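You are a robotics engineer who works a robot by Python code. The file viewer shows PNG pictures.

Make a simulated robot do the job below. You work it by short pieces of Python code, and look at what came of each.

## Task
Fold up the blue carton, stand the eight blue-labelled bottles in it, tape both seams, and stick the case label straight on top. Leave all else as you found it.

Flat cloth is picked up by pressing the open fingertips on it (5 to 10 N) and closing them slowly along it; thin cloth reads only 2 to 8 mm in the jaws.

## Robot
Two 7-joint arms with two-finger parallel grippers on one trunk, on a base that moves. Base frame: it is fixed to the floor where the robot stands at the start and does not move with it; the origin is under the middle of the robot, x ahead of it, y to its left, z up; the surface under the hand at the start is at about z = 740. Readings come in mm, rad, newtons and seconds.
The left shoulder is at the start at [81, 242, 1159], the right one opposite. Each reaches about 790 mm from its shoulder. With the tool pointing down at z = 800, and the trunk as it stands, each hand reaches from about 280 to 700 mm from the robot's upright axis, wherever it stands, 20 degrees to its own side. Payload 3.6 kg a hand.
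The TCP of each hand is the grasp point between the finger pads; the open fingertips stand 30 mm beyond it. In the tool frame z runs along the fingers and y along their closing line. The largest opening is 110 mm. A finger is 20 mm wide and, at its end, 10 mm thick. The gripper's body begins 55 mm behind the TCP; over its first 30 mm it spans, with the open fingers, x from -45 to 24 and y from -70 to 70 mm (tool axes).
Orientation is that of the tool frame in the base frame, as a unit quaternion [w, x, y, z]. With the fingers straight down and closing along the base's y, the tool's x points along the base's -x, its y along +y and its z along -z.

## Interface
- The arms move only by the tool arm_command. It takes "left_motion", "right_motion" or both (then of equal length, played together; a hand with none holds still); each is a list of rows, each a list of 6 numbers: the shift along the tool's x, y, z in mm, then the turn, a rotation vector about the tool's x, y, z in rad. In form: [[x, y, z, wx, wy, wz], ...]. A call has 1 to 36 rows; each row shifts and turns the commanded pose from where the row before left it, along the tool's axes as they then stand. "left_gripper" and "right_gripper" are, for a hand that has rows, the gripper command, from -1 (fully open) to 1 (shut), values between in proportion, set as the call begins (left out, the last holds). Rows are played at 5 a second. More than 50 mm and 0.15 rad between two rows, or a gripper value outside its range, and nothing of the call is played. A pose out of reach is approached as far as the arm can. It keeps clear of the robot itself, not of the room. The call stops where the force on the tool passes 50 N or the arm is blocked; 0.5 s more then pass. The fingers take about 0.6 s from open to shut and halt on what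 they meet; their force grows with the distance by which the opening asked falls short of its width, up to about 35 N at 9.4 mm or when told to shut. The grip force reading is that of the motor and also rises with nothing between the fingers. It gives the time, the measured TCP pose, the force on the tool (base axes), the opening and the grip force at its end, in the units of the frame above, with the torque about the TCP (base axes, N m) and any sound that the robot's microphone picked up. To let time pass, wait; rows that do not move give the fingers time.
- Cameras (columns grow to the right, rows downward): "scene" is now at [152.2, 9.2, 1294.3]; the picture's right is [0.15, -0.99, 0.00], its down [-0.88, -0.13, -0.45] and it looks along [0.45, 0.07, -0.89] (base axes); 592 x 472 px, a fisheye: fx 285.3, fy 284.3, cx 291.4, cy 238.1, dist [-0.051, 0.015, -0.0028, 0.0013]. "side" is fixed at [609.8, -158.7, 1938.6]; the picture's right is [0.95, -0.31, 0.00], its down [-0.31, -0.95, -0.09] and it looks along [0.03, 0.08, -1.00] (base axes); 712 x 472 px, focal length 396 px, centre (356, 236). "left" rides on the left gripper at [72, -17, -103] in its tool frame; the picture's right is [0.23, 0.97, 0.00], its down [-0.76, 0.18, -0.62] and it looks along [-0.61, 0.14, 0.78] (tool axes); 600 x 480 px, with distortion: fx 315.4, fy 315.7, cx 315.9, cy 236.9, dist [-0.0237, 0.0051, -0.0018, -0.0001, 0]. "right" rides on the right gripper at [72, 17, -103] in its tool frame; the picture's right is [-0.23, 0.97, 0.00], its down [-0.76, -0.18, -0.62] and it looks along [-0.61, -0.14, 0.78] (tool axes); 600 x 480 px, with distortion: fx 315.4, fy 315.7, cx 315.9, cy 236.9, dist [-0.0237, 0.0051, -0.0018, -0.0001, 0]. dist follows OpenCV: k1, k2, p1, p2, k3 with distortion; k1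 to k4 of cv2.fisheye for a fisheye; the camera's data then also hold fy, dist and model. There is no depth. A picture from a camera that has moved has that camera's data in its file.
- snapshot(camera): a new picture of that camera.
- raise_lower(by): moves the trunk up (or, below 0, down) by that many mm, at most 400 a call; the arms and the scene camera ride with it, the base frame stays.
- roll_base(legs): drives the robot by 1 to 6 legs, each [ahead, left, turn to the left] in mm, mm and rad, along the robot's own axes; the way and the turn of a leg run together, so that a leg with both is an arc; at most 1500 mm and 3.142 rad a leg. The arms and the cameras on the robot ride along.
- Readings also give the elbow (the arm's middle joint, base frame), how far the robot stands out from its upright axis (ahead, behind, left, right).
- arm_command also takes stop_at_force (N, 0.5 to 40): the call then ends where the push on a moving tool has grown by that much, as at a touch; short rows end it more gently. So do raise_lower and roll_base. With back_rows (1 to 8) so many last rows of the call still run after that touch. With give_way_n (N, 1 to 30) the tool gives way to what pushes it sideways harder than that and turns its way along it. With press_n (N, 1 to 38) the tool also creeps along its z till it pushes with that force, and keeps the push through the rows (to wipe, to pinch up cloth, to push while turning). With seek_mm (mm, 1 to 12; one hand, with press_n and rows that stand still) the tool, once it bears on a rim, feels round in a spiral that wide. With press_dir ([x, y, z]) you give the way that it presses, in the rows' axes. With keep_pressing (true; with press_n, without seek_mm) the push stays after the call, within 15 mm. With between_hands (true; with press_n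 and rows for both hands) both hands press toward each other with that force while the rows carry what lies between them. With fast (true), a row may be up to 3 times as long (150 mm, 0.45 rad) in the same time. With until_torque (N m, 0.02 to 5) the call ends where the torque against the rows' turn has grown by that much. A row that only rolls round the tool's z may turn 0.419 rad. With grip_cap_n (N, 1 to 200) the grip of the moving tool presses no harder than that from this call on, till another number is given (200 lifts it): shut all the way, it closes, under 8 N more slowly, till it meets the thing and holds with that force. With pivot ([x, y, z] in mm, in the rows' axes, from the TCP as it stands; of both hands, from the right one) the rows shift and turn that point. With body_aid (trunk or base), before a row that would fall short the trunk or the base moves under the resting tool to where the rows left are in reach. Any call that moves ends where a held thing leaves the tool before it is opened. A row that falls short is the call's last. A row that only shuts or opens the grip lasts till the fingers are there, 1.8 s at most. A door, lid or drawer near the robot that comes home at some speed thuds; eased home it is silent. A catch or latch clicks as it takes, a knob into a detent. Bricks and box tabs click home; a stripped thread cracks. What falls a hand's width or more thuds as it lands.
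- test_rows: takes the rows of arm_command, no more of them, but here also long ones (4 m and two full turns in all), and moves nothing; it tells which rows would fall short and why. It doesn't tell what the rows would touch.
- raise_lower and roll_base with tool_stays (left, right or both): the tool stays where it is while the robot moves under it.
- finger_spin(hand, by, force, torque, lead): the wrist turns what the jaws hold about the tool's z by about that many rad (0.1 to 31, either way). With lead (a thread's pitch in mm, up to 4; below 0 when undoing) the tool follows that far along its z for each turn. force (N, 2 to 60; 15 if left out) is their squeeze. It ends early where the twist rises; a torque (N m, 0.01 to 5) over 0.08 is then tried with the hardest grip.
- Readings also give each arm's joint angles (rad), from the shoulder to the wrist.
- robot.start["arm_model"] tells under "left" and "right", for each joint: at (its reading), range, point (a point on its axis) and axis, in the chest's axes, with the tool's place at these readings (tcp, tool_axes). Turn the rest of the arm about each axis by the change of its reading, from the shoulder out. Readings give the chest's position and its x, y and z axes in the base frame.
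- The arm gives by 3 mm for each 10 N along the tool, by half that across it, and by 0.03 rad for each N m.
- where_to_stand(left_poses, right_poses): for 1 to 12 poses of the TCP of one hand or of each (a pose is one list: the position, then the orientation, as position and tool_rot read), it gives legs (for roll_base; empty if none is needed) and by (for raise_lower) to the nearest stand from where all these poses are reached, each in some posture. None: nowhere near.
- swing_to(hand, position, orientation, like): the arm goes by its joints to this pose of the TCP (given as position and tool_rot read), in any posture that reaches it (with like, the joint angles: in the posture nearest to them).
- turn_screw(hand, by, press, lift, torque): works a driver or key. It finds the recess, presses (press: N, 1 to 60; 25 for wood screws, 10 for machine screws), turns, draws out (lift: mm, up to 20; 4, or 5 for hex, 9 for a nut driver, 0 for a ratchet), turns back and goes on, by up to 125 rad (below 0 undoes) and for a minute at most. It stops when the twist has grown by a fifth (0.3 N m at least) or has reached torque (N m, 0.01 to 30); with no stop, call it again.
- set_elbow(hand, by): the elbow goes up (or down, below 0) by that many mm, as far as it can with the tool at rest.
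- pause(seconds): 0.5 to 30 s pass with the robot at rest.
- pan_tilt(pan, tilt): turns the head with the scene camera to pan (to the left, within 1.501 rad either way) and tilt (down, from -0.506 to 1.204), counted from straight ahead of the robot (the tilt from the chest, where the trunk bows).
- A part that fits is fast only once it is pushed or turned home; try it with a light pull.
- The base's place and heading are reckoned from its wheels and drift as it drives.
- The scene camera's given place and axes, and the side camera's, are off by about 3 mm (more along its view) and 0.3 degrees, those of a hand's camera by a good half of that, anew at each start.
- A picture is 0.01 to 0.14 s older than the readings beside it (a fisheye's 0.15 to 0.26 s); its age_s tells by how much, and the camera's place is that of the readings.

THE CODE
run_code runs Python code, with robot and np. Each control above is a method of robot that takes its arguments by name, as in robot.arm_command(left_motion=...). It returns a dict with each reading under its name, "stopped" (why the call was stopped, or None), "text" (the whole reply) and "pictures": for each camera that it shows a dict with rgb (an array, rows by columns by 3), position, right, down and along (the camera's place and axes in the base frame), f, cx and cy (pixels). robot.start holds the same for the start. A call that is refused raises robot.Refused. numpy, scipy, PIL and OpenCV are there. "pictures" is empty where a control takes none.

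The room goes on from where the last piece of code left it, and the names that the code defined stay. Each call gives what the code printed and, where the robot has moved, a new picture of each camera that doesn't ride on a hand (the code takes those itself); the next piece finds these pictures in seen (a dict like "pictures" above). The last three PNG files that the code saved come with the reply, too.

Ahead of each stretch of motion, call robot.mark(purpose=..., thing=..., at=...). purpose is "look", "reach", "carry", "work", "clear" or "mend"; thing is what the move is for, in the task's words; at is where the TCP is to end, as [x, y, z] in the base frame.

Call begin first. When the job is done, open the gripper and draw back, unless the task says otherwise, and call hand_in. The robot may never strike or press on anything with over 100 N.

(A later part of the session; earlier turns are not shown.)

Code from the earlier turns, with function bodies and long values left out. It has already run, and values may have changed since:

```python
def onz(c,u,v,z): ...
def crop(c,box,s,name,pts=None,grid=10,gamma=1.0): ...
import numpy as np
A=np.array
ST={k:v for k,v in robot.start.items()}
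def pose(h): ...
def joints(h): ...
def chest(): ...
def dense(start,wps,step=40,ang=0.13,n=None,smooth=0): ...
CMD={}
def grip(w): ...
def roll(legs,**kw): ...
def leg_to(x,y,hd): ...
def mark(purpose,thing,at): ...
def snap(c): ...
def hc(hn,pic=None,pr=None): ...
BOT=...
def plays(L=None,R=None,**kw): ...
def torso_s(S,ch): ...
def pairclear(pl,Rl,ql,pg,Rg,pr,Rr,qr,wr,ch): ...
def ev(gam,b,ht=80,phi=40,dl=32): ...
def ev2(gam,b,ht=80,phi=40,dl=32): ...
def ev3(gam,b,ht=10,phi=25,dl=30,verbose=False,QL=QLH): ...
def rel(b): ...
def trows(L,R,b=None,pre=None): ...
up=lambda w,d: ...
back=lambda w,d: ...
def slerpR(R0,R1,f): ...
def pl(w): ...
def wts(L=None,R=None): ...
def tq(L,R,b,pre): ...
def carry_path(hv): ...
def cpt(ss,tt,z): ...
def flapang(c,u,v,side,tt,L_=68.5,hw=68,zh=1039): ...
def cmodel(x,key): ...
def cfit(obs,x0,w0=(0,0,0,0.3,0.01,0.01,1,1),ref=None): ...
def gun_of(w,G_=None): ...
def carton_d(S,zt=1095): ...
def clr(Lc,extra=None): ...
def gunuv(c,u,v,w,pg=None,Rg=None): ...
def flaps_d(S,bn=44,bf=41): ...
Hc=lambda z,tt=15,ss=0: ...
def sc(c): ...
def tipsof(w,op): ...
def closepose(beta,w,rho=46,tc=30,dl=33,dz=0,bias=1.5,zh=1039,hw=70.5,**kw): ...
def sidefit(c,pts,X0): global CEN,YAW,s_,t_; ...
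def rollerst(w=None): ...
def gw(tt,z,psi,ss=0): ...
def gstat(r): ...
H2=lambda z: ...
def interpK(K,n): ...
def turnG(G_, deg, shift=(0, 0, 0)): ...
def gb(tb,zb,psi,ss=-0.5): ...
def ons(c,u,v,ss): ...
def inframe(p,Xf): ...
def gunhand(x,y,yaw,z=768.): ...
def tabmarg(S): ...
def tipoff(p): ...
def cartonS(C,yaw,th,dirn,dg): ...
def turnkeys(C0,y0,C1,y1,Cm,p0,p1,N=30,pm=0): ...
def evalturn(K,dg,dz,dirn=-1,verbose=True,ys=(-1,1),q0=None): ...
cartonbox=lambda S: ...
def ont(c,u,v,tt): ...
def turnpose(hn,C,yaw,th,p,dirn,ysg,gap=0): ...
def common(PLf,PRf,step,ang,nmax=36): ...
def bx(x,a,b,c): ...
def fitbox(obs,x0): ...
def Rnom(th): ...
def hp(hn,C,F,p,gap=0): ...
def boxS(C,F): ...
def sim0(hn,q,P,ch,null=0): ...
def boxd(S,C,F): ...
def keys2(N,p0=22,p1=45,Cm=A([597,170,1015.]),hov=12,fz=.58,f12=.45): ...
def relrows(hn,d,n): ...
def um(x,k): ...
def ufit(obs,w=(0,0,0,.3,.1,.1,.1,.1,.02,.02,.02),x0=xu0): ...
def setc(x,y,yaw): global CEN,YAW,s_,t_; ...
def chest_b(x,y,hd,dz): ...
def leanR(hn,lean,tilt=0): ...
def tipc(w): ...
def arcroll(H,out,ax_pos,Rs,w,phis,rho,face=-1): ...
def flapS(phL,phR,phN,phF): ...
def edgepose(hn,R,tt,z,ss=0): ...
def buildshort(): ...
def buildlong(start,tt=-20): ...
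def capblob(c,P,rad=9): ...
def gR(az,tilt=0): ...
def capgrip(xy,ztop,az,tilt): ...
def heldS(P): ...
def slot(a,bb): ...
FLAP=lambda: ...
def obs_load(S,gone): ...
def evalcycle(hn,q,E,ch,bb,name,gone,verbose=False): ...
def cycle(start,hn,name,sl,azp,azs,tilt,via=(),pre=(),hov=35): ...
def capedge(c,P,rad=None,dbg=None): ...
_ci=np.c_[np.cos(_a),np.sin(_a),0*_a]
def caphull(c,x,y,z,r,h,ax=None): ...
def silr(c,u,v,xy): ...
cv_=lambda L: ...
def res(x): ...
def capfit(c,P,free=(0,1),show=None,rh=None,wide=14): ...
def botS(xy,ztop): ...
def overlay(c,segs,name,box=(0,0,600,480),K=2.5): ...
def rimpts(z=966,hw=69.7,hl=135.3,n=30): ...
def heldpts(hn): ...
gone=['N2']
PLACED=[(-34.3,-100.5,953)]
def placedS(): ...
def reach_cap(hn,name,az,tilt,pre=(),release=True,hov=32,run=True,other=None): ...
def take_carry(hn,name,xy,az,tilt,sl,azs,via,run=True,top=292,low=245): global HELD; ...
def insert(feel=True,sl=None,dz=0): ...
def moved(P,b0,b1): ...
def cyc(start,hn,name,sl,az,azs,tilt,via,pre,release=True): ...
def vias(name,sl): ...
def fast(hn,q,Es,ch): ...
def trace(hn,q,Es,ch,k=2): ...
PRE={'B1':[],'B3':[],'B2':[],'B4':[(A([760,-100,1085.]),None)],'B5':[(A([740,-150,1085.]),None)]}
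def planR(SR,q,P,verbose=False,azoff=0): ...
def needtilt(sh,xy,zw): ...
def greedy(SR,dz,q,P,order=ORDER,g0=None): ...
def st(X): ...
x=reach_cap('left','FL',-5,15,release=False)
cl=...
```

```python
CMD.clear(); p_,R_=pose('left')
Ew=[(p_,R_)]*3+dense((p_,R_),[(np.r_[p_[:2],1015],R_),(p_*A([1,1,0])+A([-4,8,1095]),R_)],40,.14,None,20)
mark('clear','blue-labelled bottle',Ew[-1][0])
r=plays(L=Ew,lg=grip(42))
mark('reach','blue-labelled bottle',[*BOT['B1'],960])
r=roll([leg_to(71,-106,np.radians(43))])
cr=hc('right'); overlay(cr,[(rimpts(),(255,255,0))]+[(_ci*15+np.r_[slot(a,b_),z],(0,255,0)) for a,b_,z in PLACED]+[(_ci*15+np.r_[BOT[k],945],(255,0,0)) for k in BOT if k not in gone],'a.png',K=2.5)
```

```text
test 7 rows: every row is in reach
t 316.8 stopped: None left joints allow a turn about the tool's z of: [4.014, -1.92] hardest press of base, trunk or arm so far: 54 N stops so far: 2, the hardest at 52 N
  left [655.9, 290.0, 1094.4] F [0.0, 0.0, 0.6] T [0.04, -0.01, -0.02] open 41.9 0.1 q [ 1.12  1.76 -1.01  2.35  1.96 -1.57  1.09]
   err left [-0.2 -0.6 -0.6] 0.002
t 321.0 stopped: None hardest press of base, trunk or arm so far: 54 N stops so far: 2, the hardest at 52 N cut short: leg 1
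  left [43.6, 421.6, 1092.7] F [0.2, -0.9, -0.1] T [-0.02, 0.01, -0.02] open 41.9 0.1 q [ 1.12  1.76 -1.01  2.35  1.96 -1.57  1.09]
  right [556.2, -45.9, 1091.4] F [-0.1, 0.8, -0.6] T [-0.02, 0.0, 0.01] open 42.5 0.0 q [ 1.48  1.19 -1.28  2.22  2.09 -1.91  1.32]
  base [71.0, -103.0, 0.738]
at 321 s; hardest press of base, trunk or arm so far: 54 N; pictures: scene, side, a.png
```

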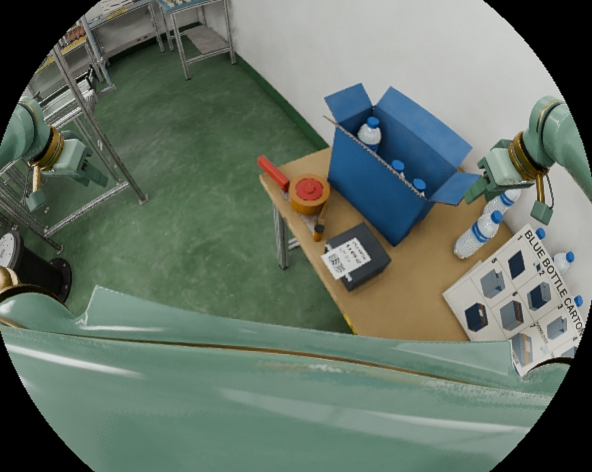

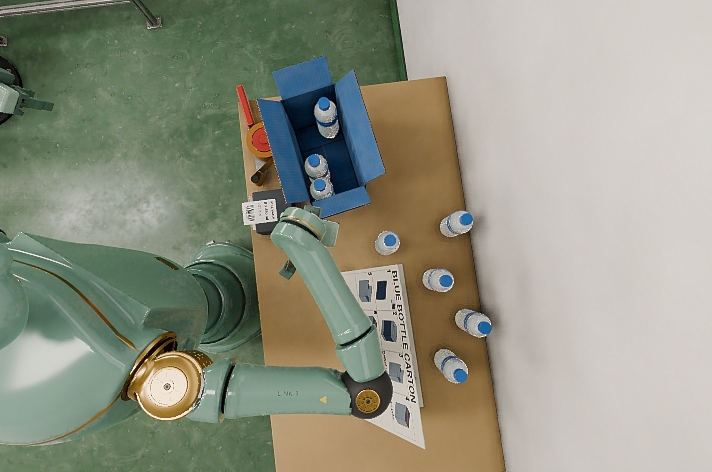

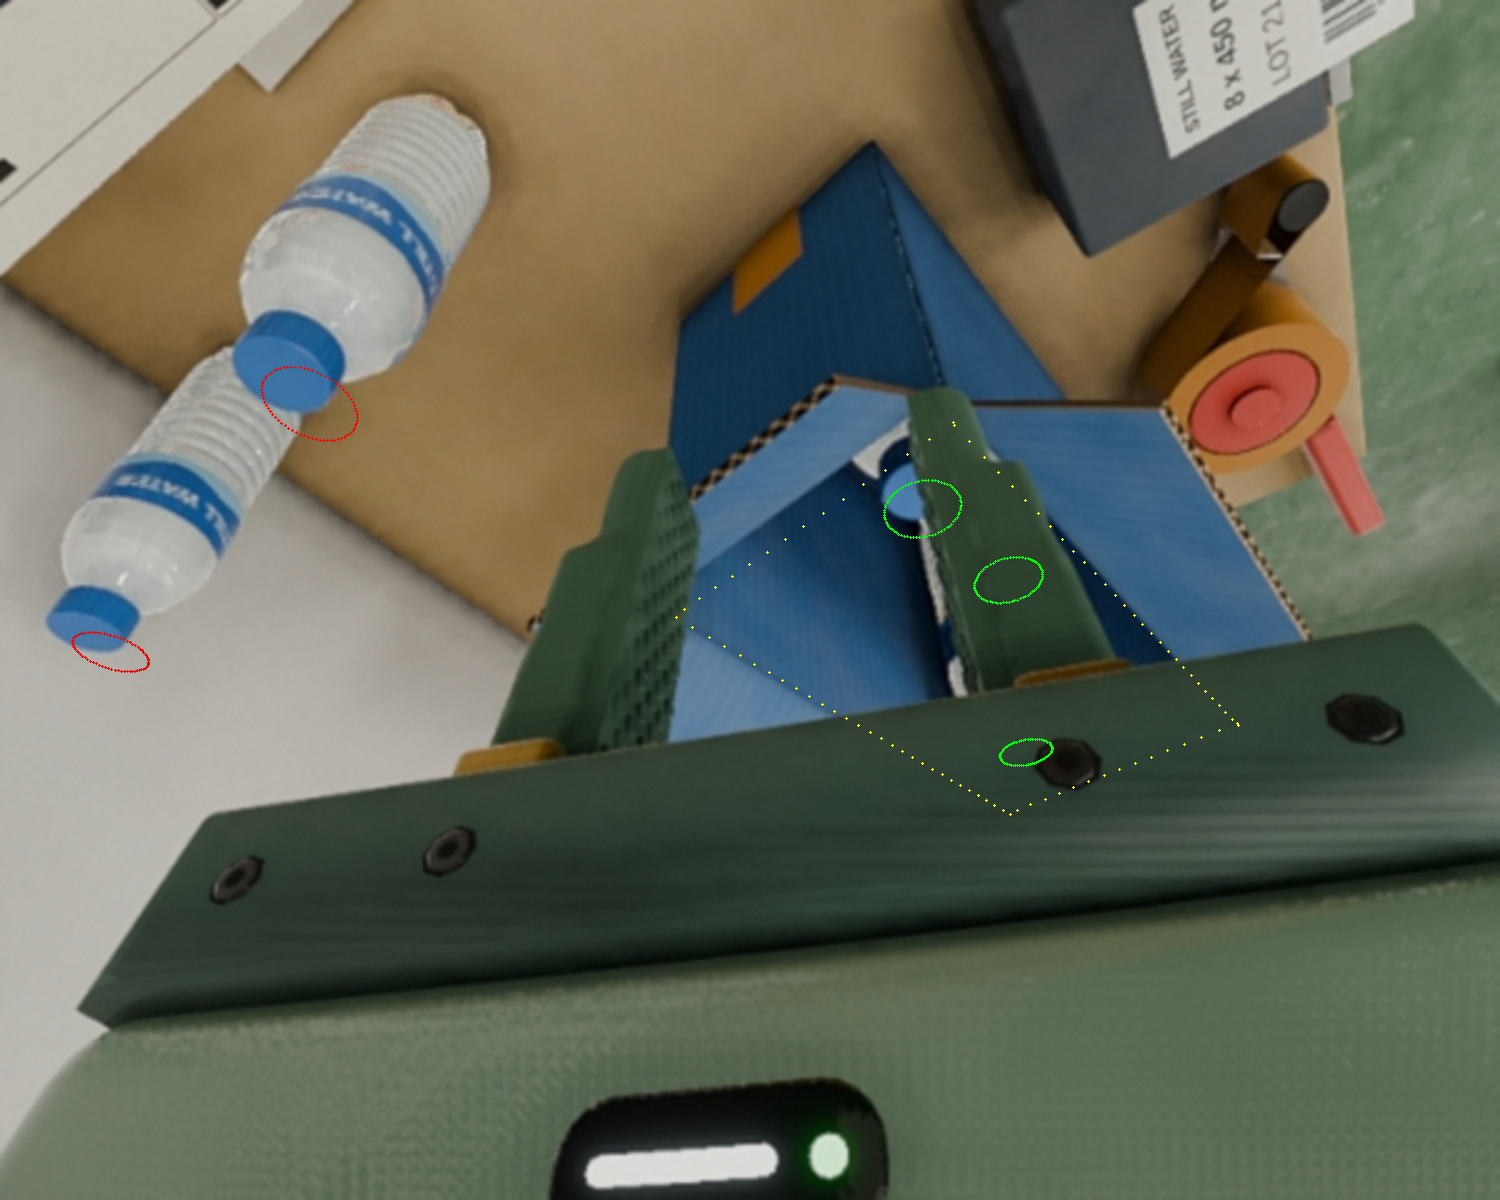

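```python
print(r['text'][-500:])
for k in('B1','B2'): print(k,BOT[k],capfit(cr,[*(A(BOT[k])+A([-6,-12])),945],rh=(15,15.8),wide=18))
for uv in((872,142),(681,322)): print(onz(cr,(uv[0]+.5)/2.5-.5,(uv[1]+.5)/2.5-.5,742),st(onz(cr,(uv[0]+.5)/2.5-.5,(uv[1]+.5)/2.5-.5,742)))
cS=sc(snap('side')); crop(cS,(170,170,330,400),5,'b.png',grid=20,gamma=.8)
```

```text
ht_joint angles: [1.48, 1.189, -1.285, 2.222, 2.087, -1.909, 1.323]
right_elbow: [566.0, -359.8, 1241.7]
trunk travel left (down, up): [-372.0, 391.0]
robot x, y, heading: [71.0, -103.0, 0.738]
stands out: [436.0, 303.0, 622.0, 589.0]
chest position: [96.7, -83.2, 1259.1]
chest axes: [[0.7369, 0.6699, -0.0907], [-0.6727, 0.7399, -0.0003], [0.0669, 0.0612, 0.9959]]
head pan, tilt: [0.145, 1.103]
hardest press of base, trunk or arm so far: 54 N
stops so far: 2, the hardest at 52 N
cut short: leg 1
B1 (720, -106.5) (array([ 715.52, -117.5 ,  945.  ,   15.  ,   15.8 ]), 0.62, 64)
B2 (923, -114) (array([ 916.13, -126.03,  945.  ,   15.  ,   15.8 ]), 0.89, 64)
[553.95  32.41 742.  ] [ -75.1 -145.9]
[699.4   30.79 742.  ] [  70.3 -147. ]
at 321 s; hardest press of base, trunk or arm so far: 54 N; pictures: b.png
```

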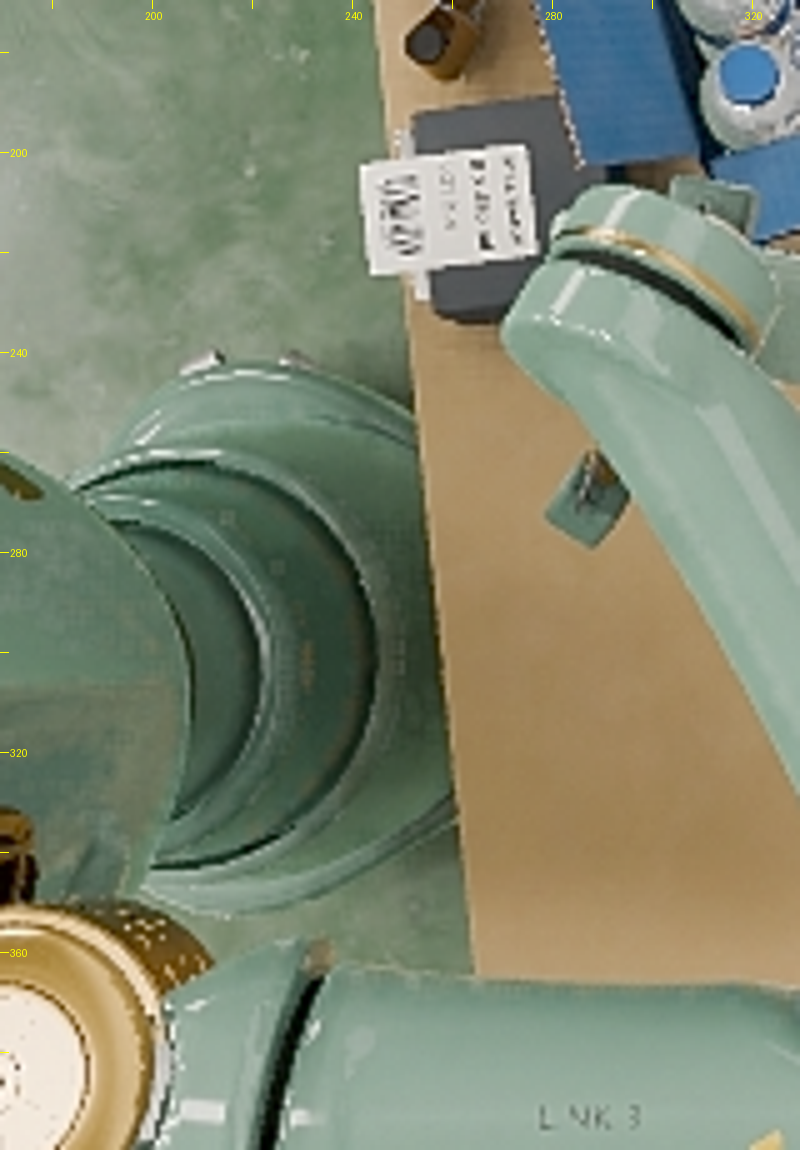

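```python
setc(628,169.8,-0.65)
BOT.update(B1=(715.5,-117),B2=(917,-125),B3=(818,-256),B4=(871,-396),B5=(775,-488))
b=ST['robot x, y, heading']; ch=chest()
ORDER=[('B1',(34.3,-100.5)),('B3',(34.3,-33.5)),('B4',(-34.3,100.5)),('B2',(34.3,33.5)),('B5',(-34.3,33.5))]
print(greedy((b[0],b[1],np.degrees(b[2])),96.5,joints('right'),None))
ORDER2=[('B1',(34.3,-100.5)),('B3',(-34.3,100.5)),('B2',(34.3,-33.5)),('B4',(34.3,33.5)),('B5',(-34.3,33.5))]
print(greedy((b[0],b[1],np.degrees(b[2])),96.5,joints('right'),None,ORDER2))
q=joints('right'); P=pose('right'); g=list(gone); first=True
for (name,sl),(tilt,az,azs) in zip(ORDER2,((8,40,47),(15,5,48),(25,14,45),(17,0,40),(13,-10,45))):
    pre=[(p,gR((az+45)/2,tilt)) for p,_ in PRE[name]]
    E=cyc(P,'right',name,sl,az,azs,tilt,vias(name,sl),pre,not first); first=False; q,P=evalcycle('right',q,E,ch,b,name,g); g.append(name)
```

```text
(array([ 272., -247.]), [('B1', 12, 16, 0.38, 0.13), ('B3', 20, -1, 0.37, 0.14), ('B4', 17, 11, 0.23, 0.16), ('B2', 24, 11, 0.32, 0.15), ('B5', 0, -26, 0.02, 0.2)])
(array([ 272., -247.]), [('B1', 12, 16, 0.38, 0.13), ('B3', 17, 24, 0.36, 0.15), ('B2', 24, 11, 0.35, 0.14), ('B4', 20, 11, 0.31, 0.16), ('B5', 15, -26, 0.13, 0.28)])
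B1 [6, 3, 14, 11] err 0.1 mm [1.05 1.11 1.24 0.37 0.29 0.4  1.5 ] q4min 1.38 jump 0.13 torso 228 arm {'card': (13, 8), 'flap': (3, 33)} bottle {'card': (26, 12), 'flap': (26, 18)}
     pick [ 1.18  1.24 -1.32  1.66  1.77 -1.5   0.91] [ 552. -382. 1205.] place [ 1.19  0.72 -1.17  1.48  1.7  -1.8   1.16] [ 569. -233. 1153.]
B3 [12, 3, 21, 11] err 0.1 mm [1.17 0.43 1.4  0.73 0.48 0.36 1.18] q4min 0.77 jump 0.16 torso 164 arm {'card': (21, 14), 'flap': (-1, 46)} bottle {'card': (33, 19), 'flap': (32, 25)}
     pick [ 0.99  1.37 -1.13  1.36  1.7  -1.32  1.05] [ 532. -420. 1213.] place [ 1.28  0.09 -1.14  0.88  1.39 -1.67  1.11] [ 493.  -52. 1152.]
B2 [15, 3, 16, 11] err 0.2 mm [1.32 0.52 1.45 0.71 0.85 0.54 1.49] q4min 0.75 jump 0.14 torso 171 arm {'flap': (7, 43)} bottle {'flap': (21, 28)}
     pick [ 1.12  0.83 -0.84  0.75  1.33 -1.29  0.69] [ 570. -271. 1158.] place [ 1.01  0.59 -0.97  1.53  1.25 -1.66  1.19] [ 545. -211. 1106.]
B4 [16, 3, 22, 11] err 0.2 mm [1.27 0.63 1.57 0.81 0.52 0.27 1.18] q4min 0.88 jump 0.15 torso 188 arm {'wall': (37, 18), 'flap': (9, 50)} bottle {'flap': (33, 34)}
     pick [ 0.72  1.35 -0.74  0.88  1.78 -1.28  0.58] [ 527. -424. 1198.] place [ 1.15  0.27 -0.91  1.06  1.27 -1.77  1.16] [ 519. -109. 1122.]
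B5 [19, 3, 24, 11] err 0.2 mm [1.25 0.59 1.38 0.77 0.35 0.16 1.04] q4min 1.13 jump 0.27 torso 166 arm {'card': (25, 21), 'flap': (0, 56)} bottle {'card': (37, 32), 'flap': (30, 37)}
     pick [ 0.56  1.76 -1.18  1.24  2.17 -0.9   0.59] [ 479. -483. 1292.] place [ 1.01  0.19 -0.76  1.26  1.29 -2.07  1.28] [ 492. -104. 1086.]
at 321 s; hardest press of base, trunk or arm so far: 54 N; pictures: none, as the robot has not moved
```

```python
x=reach_cap('right','B1',40,5,release=False)
take_carry('right','B1',x[:2],40,5,(34.3,-100.5),45,vias('B1',(34.3,-100.5)),run=False)
```

```text
6 rows; margins [1.53 1.3  1.26 0.38 0.8  0.98 1.75] torso 229 err 0.0 {'card': (28, 5), 'B1': (22, 5)}
test 6 rows: every row is in reach
t 323.1 stopped: None right joints allow a turn about the tool's z of: [2.094, -4.014] hardest press of base, trunk or arm so far: 54 N stops so far: 2, the hardest at 52 N
  right [715.1, -118.1, 989.9] F [-0.2, -0.4, 0.3] T [0.0, 0.01, 0.03] open 42.5 0.0 q [ 1.25  1.23 -1.29  1.64  1.9  -1.67  0.95]
   err right [ 1.1   0.16 -1.01] 0.005
cap [ 716.2  -117.29] was (715.5, -117) 0.48 64
3 14 rows; margins [1.02 1.07 1.19 0.84 0.22 0.34 1.46] torso 235 err 0.1 arm {'card': (17, 2), 'flap': (8, 27)} bottle {'card': (26, 6), 'flap': (27, 12)}
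at 323 s; hardest press of base, trunk or arm so far: 54 N; pictures: scene, side, a.png
```

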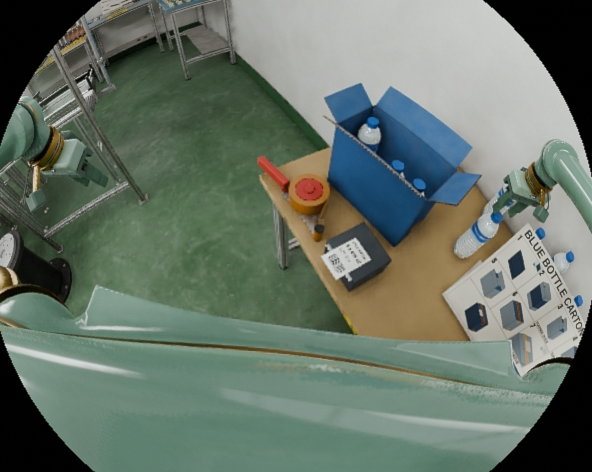

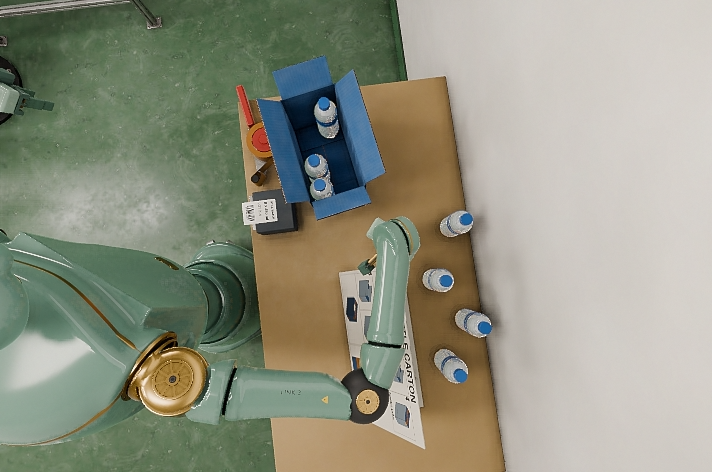

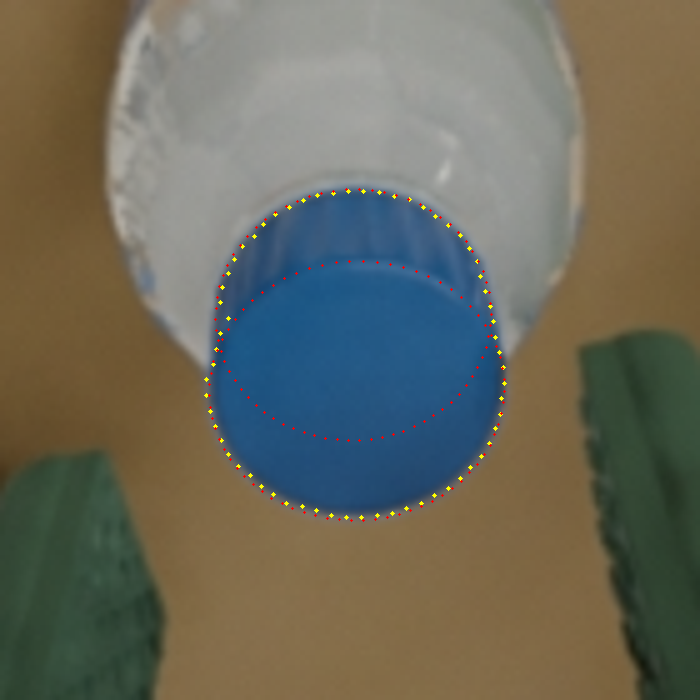

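```python
cr=take_carry('right','B1',x[:2],40,5,(34.3,-100.5),45,vias('B1',(34.3,-100.5)))
def showtop(c,hn,name='a.png'):
    overlay(c,[(rimpts(),(255,255,0)),(heldpts(hn)[1],(255,0,0))]+[(_ci*15+np.r_[slot(a,b_),z],(0,255,0)) for a,b_,z in PLACED],name,(0,0,600,330),2.8)
showtop(cr,'right')
```

```text
3 14 rows; margins [1.02 1.07 1.19 0.84 0.22 0.34 1.46] torso 235 err 0.1 arm {'card': (17, 2), 'flap': (8, 27)} bottle {'card': (26, 6), 'flap': (27, 12)}
test 28 rows: every row is in reach
at cap [-0.99  0.25  0.29] [-0.1, 0.1, 0.0]
t 329.1 stopped: None right joints allow a turn about the tool's z of: [2.094, -4.887] hardest press of base, trunk or arm so far: 54 N stops so far: 2, the hardest at 52 N
  right [660.4, 66.9, 1213.2] F [-1.6, 1.0, -4.7] T [-0.02, 0.02, 0.03] open 30.2 35.2 q [ 1.87  0.69 -1.42  1.35  2.45 -2.29  1.46]
   err right [ 0.63 -0.63  1.29] 0.007
at 329 s; hardest press of base, trunk or arm so far: 54 N; pictures: scene, side, a.png
```

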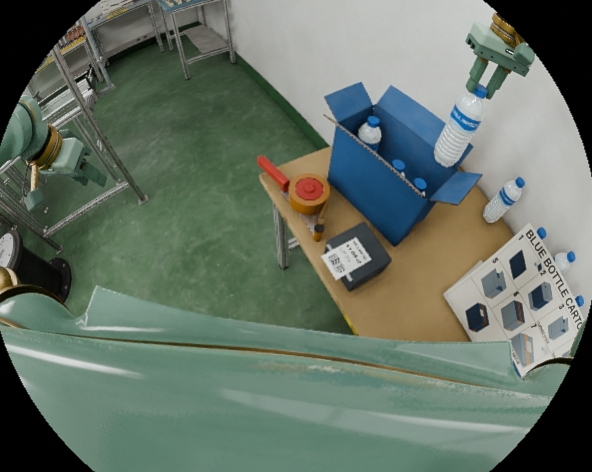

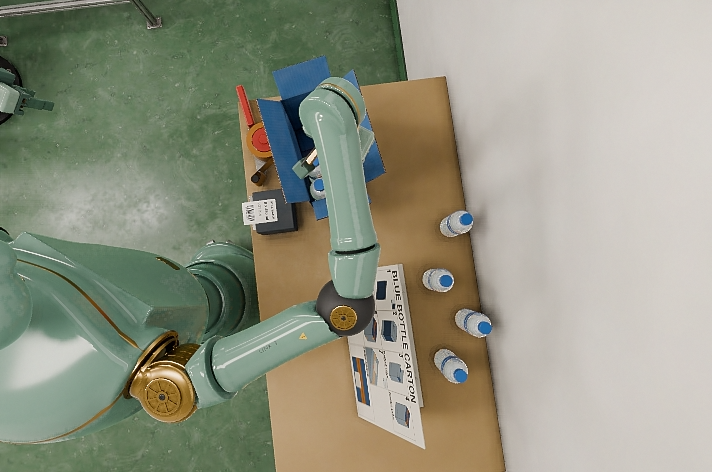

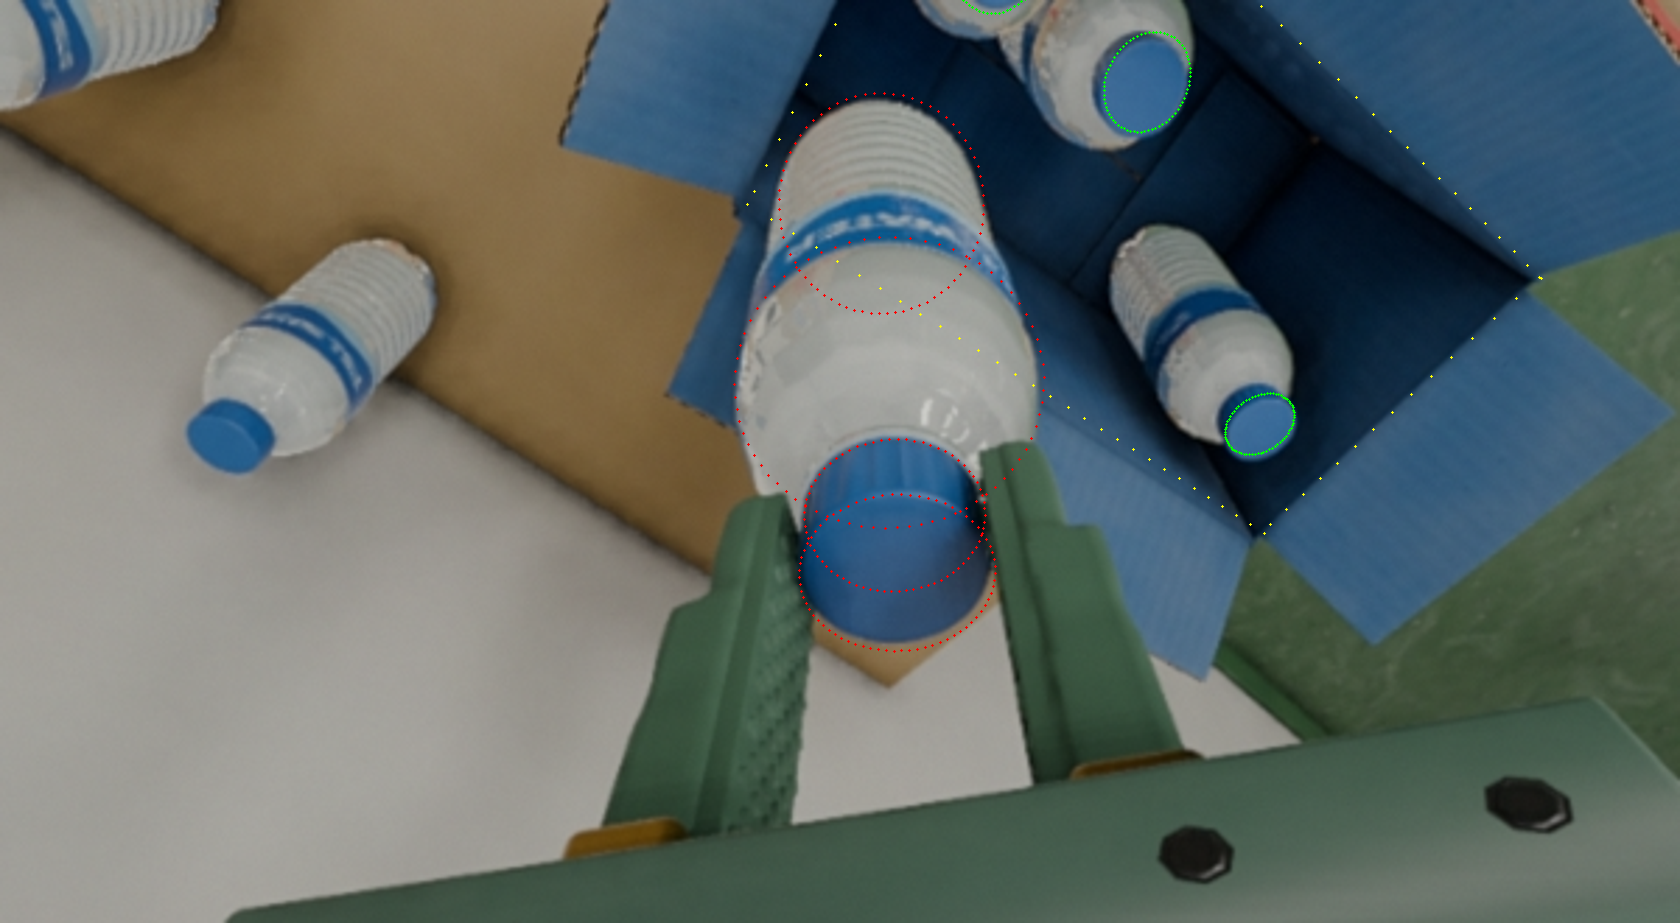

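```python
r=insert(feel=False,sl=(34.5,-101),dz=-0.7)
f=r['right_force']
if not r['stopped'] and -3.5<f[2]<14 and abs(f[0])<5 and abs(f[1])<5:
    x=reach_cap('right','B3',5,15)
    take_carry('right','B3',x[:2],5,15,(-34.3,100.5),37,vias('B3',(-34.3,100.5)),run=False)
```

```text
test 13 rows: every row is in reach
t 332.0 stopped: None right joints allow a turn about the tool's z of: [1.92, -4.189] hardest press of base, trunk or arm so far: 54 N stops so far: 2, the hardest at 52 N
  right [660.2, 69.3, 967.2] F [0.3, 0.8, -1.0] T [0.0, 0.01, 0.03] open 30.2 35.1 q [ 1.34  0.72 -1.37  1.42  1.82 -1.74  1.18]
   err right [0.23 2.27 1.99] 0.003
cap top [661.55  70.74 953.29] 34.7 -98.7
15 rows; margins [1.43 1.12 1.2  0.89 0.79 0.89 1.69] torso 239 err 0.0 {'B3': (21, 14), 'flap': (23, 7)}
test 15 rows: every row is in reach
t 335.5 stopped: None right joints allow a turn about the tool's z of: [1.92, -4.014] hardest press of base, trunk or arm so far: 54 N stops so far: 2, the hardest at 52 N
  right [812.5, -257.0, 988.0] F [-0.5, -0.4, 0.0] T [0.0, 0.02, 0.02] open 42.5 0.0 q [ 1.22  1.42 -1.31  1.41  1.76 -1.38  1.07]
   err right [ 0.3  -0.49 -2.23] 0.003
cap [ 818.72 -256.44] was (818, -256) 0.53 64
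3 21 rows; margins [1.07 0.43 1.23 0.69 0.48 0.44 1.13] torso 167 err 0.1 arm {'card': (21, 2), 'flap': (6, 34)} bottle {'card': (33, 7), 'flap': (32, 13)}
at 335 s; hardest press of base, trunk or arm so far: 54 N; pictures: scene, side, a.png
```

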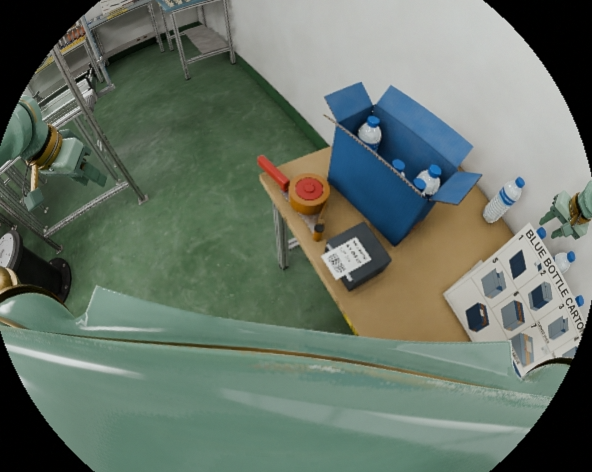

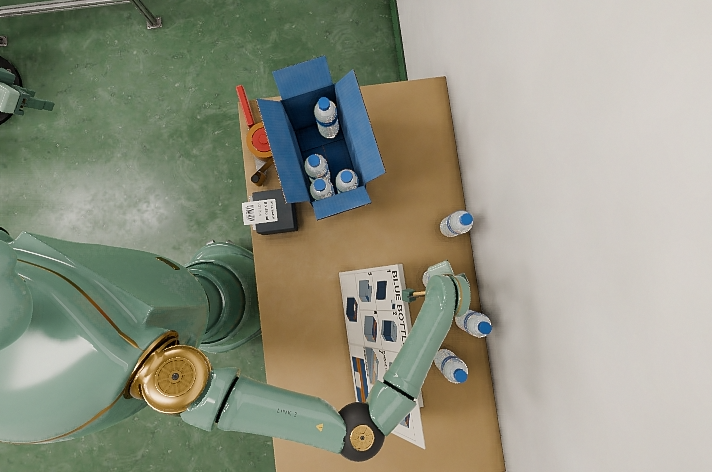

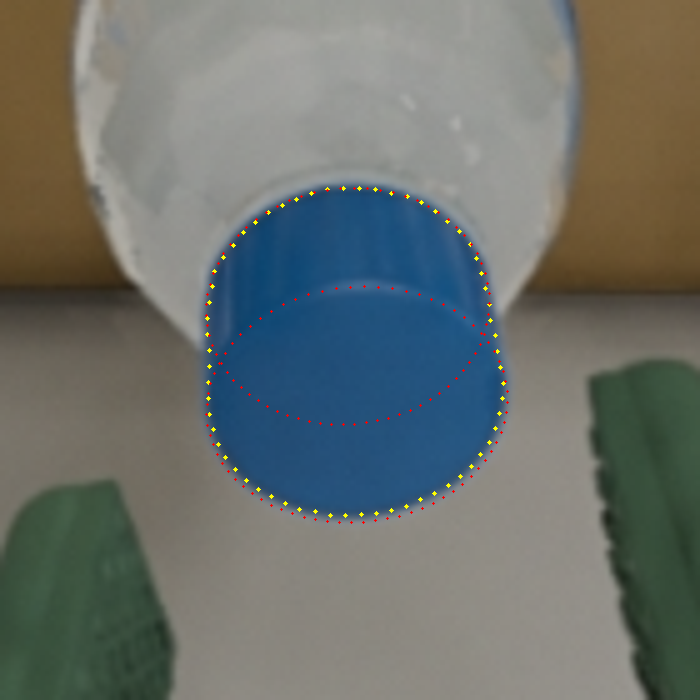

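```python
PLACED[-1]=(34.7,-98.7,952)
cr=take_carry('right','B3',x[:2],5,15,(-34.3,100.5),37,vias('B3',(-34.3,100.5)))
showtop(cr,'right')
```

```text
3 21 rows; margins [1.07 0.43 1.23 0.69 0.48 0.44 1.13] torso 167 err 0.1 arm {'card': (21, 2), 'flap': (6, 34)} bottle {'card': (33, 7), 'flap': (32, 13)}
test 35 rows: every row is in reach
at cap [ 0.08 -0.76 -0.63] [-0.9, 0.9, -0.1]
t 342.6 stopped: None right joints allow a turn about the tool's z of: [1.571, -4.538] hardest press of base, trunk or arm so far: 54 N stops so far: 2, the hardest at 52 N
  right [588.1, 267.6, 1209.6] F [-0.4, -1.0, -4.1] T [-0.02, 0.06, -0.02] open 30.6 35.1 q [ 1.82  0.05 -1.29  0.78  2.01 -2.11  1.51]
   err right [-2.09  0.42 -1.63] 0.004
at 343 s; hardest press of base, trunk or arm so far: 54 N; pictures: scene, side, a.png
```

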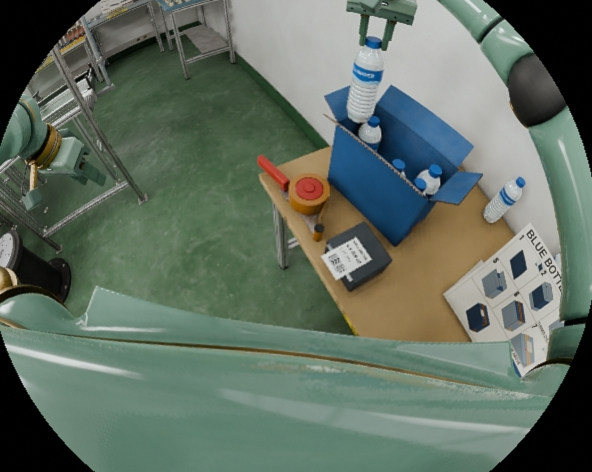

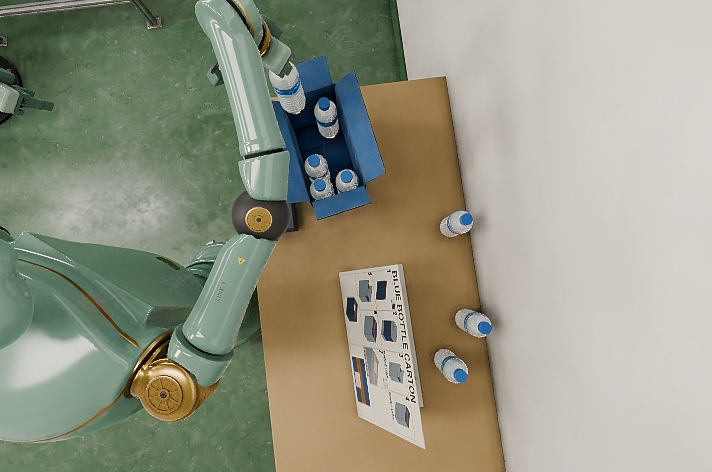

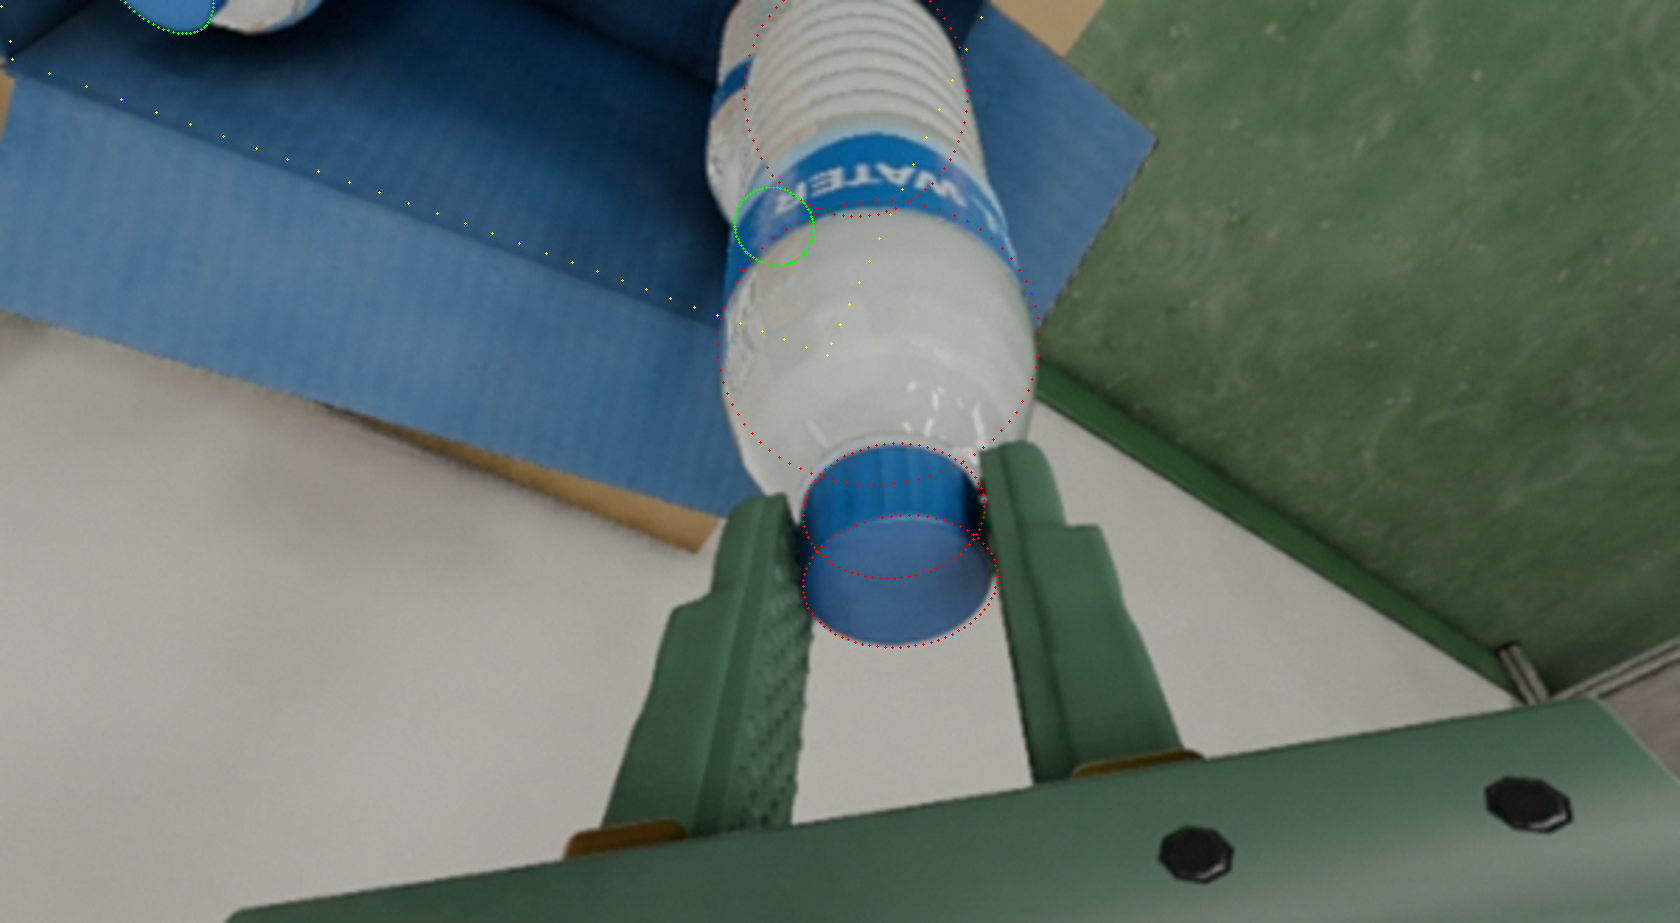

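```python
r=insert(feel=False,sl=(-32.8,99.5),dz=-1.5)
f=r['right_force']
if not r['stopped'] and -3.5<f[2]<14 and abs(f[0])<5 and abs(f[1])<5:
    x=reach_cap('right','B2',14,25)
    take_carry('right','B2',x[:2],14,25,(34.3,-33.5),40,vias('B2',(34.3,-33.5)),run=False)
```

```text
test 13 rows: every row is in reach
t 345.6 stopped: None right joints allow a turn about the tool's z of: [1.571, -4.189] hardest press of base, trunk or arm so far: 54 N stops so far: 2, the hardest at 52 N
  right [593.8, 267.2, 965.7] F [-0.6, -0.4, -4.2] T [-0.01, 0.03, -0.01] open 30.6 34.6 q [ 1.38  0.09 -1.39  0.84  1.53 -1.57  1.32]
   err right [2.12 1.04 1.97] 0.005
cap top [598.54 270.76 952.49] -30.6 100.6
at 346 s; hardest press of base, trunk or arm so far: 54 N; pictures: scene, side, a.png
```

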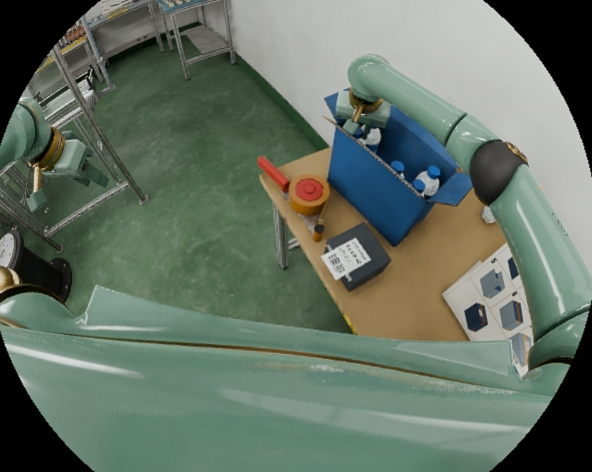

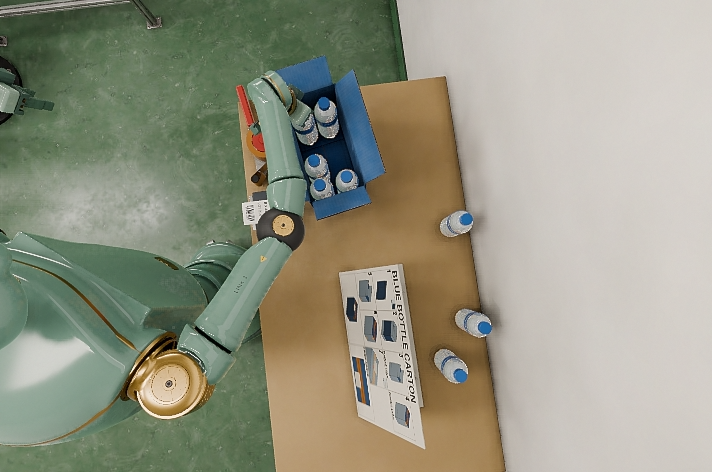

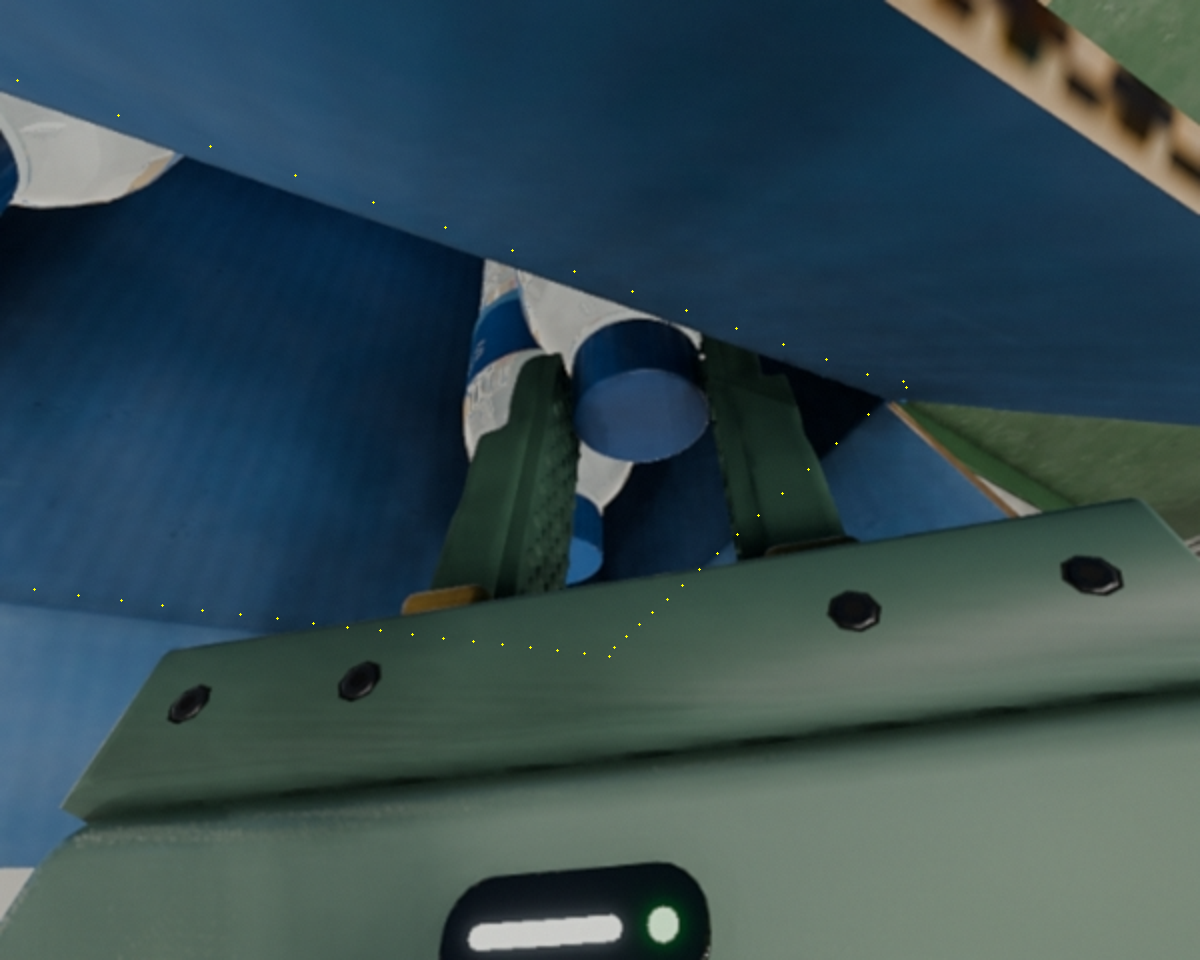

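```python
setc(629.3,169.8,-0.8); PLACED[-1]=(-32.3,100.6,952)
x=reach_cap('right','B2',14,25)
take_carry('right','B2',x[:2],14,25,(34.3,-33.0),40,vias('B2',(34.3,-33.5)),run=False)
```

```text
18 rows; margins [1.43 0.48 1.17 0.76 1.14 1.02 1.53] torso 165 err 0.1 {'B2': (20, 17), 'flap': (11, 10)}
test 18 rows: every row is in reach
t 350.1 stopped: None right joints allow a turn about the tool's z of: [2.269, -3.665] hardest press of base, trunk or arm so far: 54 N stops so far: 2, the hardest at 52 N
  right [907.9, -128.2, 986.0] F [-0.2, -0.5, 0.0] T [0.0, -0.03, 0.06] open 42.7 0.2 q [ 1.29  0.91 -1.17  0.81  1.53 -1.27  0.75]
   err right [ 0.13 -0.9  -2.89] 0.004
cap [ 916.87 -125.69] was (917, -125) 0.96 64
3 16 rows; margins [1.17 1.03 1.27 0.72 0.83 0.73 1.47] torso 232 err 0.2 arm {'flap': (13, 28)} bottle {'flap': (20, 13)}
at 350 s; hardest press of base, trunk or arm so far: 54 N; pictures: scene, side, a.png
```

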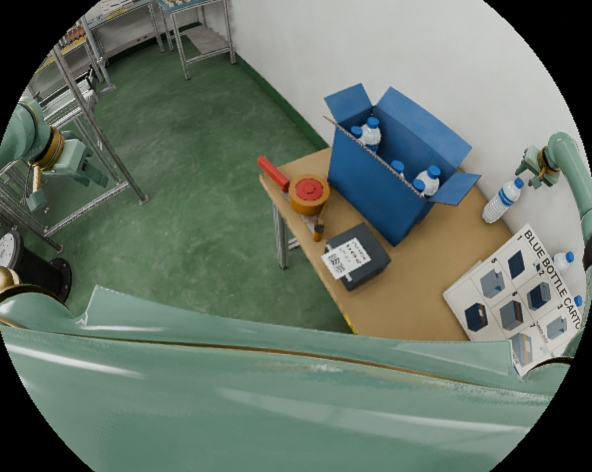

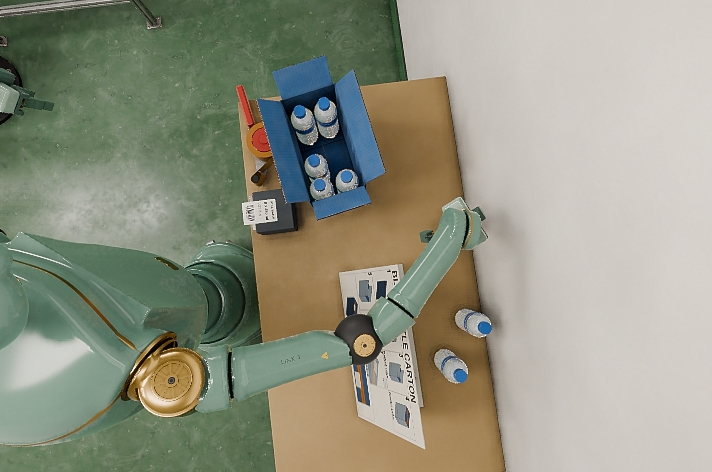

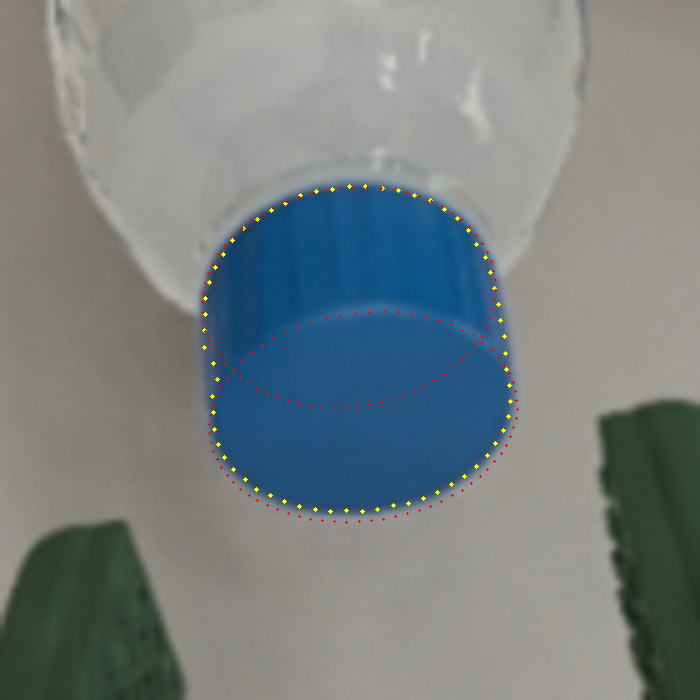

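```python
cr=take_carry('right','B2',x[:2],14,25,(34.3,-33.0),40,vias('B2',(34.3,-33.5)))
def showtop(c,hn,name='a.png'):
    overlay(c,[(rimpts(),(255,255,0)),(heldpts(hn)[1],(255,0,0))]+[(_ci*15+np.r_[slot(a,b_),z],(0,255,0)) for a,b_,z in PLACED],name,(0,0,600,330),2.8)
showtop(cr,'right')
cC=snap('scene'); overlay(cC,[(rimpts(),(255,255,0)),(heldpts('right')[1][::2],(255,0,0))],'b.png',(310,20,510,250),5)
```

```text
3 16 rows; margins [1.17 1.03 1.27 0.72 0.83 0.73 1.47] torso 232 err 0.2 arm {'flap': (13, 28)} bottle {'flap': (20, 13)}
test 30 rows: every row is in reach
at cap [0.05 1.09 0.31] [0.1, 0.1, -0.4]
t 356.4 stopped: None right joints allow a turn about the tool's z of: [1.571, -4.712] hardest press of base, trunk or arm so far: 54 N stops so far: 2, the hardest at 52 N
  right [655.1, 130.6, 1207.5] F [0.2, 0.1, -4.5] T [0.0, 0.05, -0.01] open 30.0 35.3 q [ 1.75  0.65 -1.29  1.53  1.93 -1.99  1.52]
   err right [-0.75  0.39  1.11] 0.005
at 356 s; hardest press of base, trunk or arm so far: 54 N; pictures: scene, side, a.png, b.png
```

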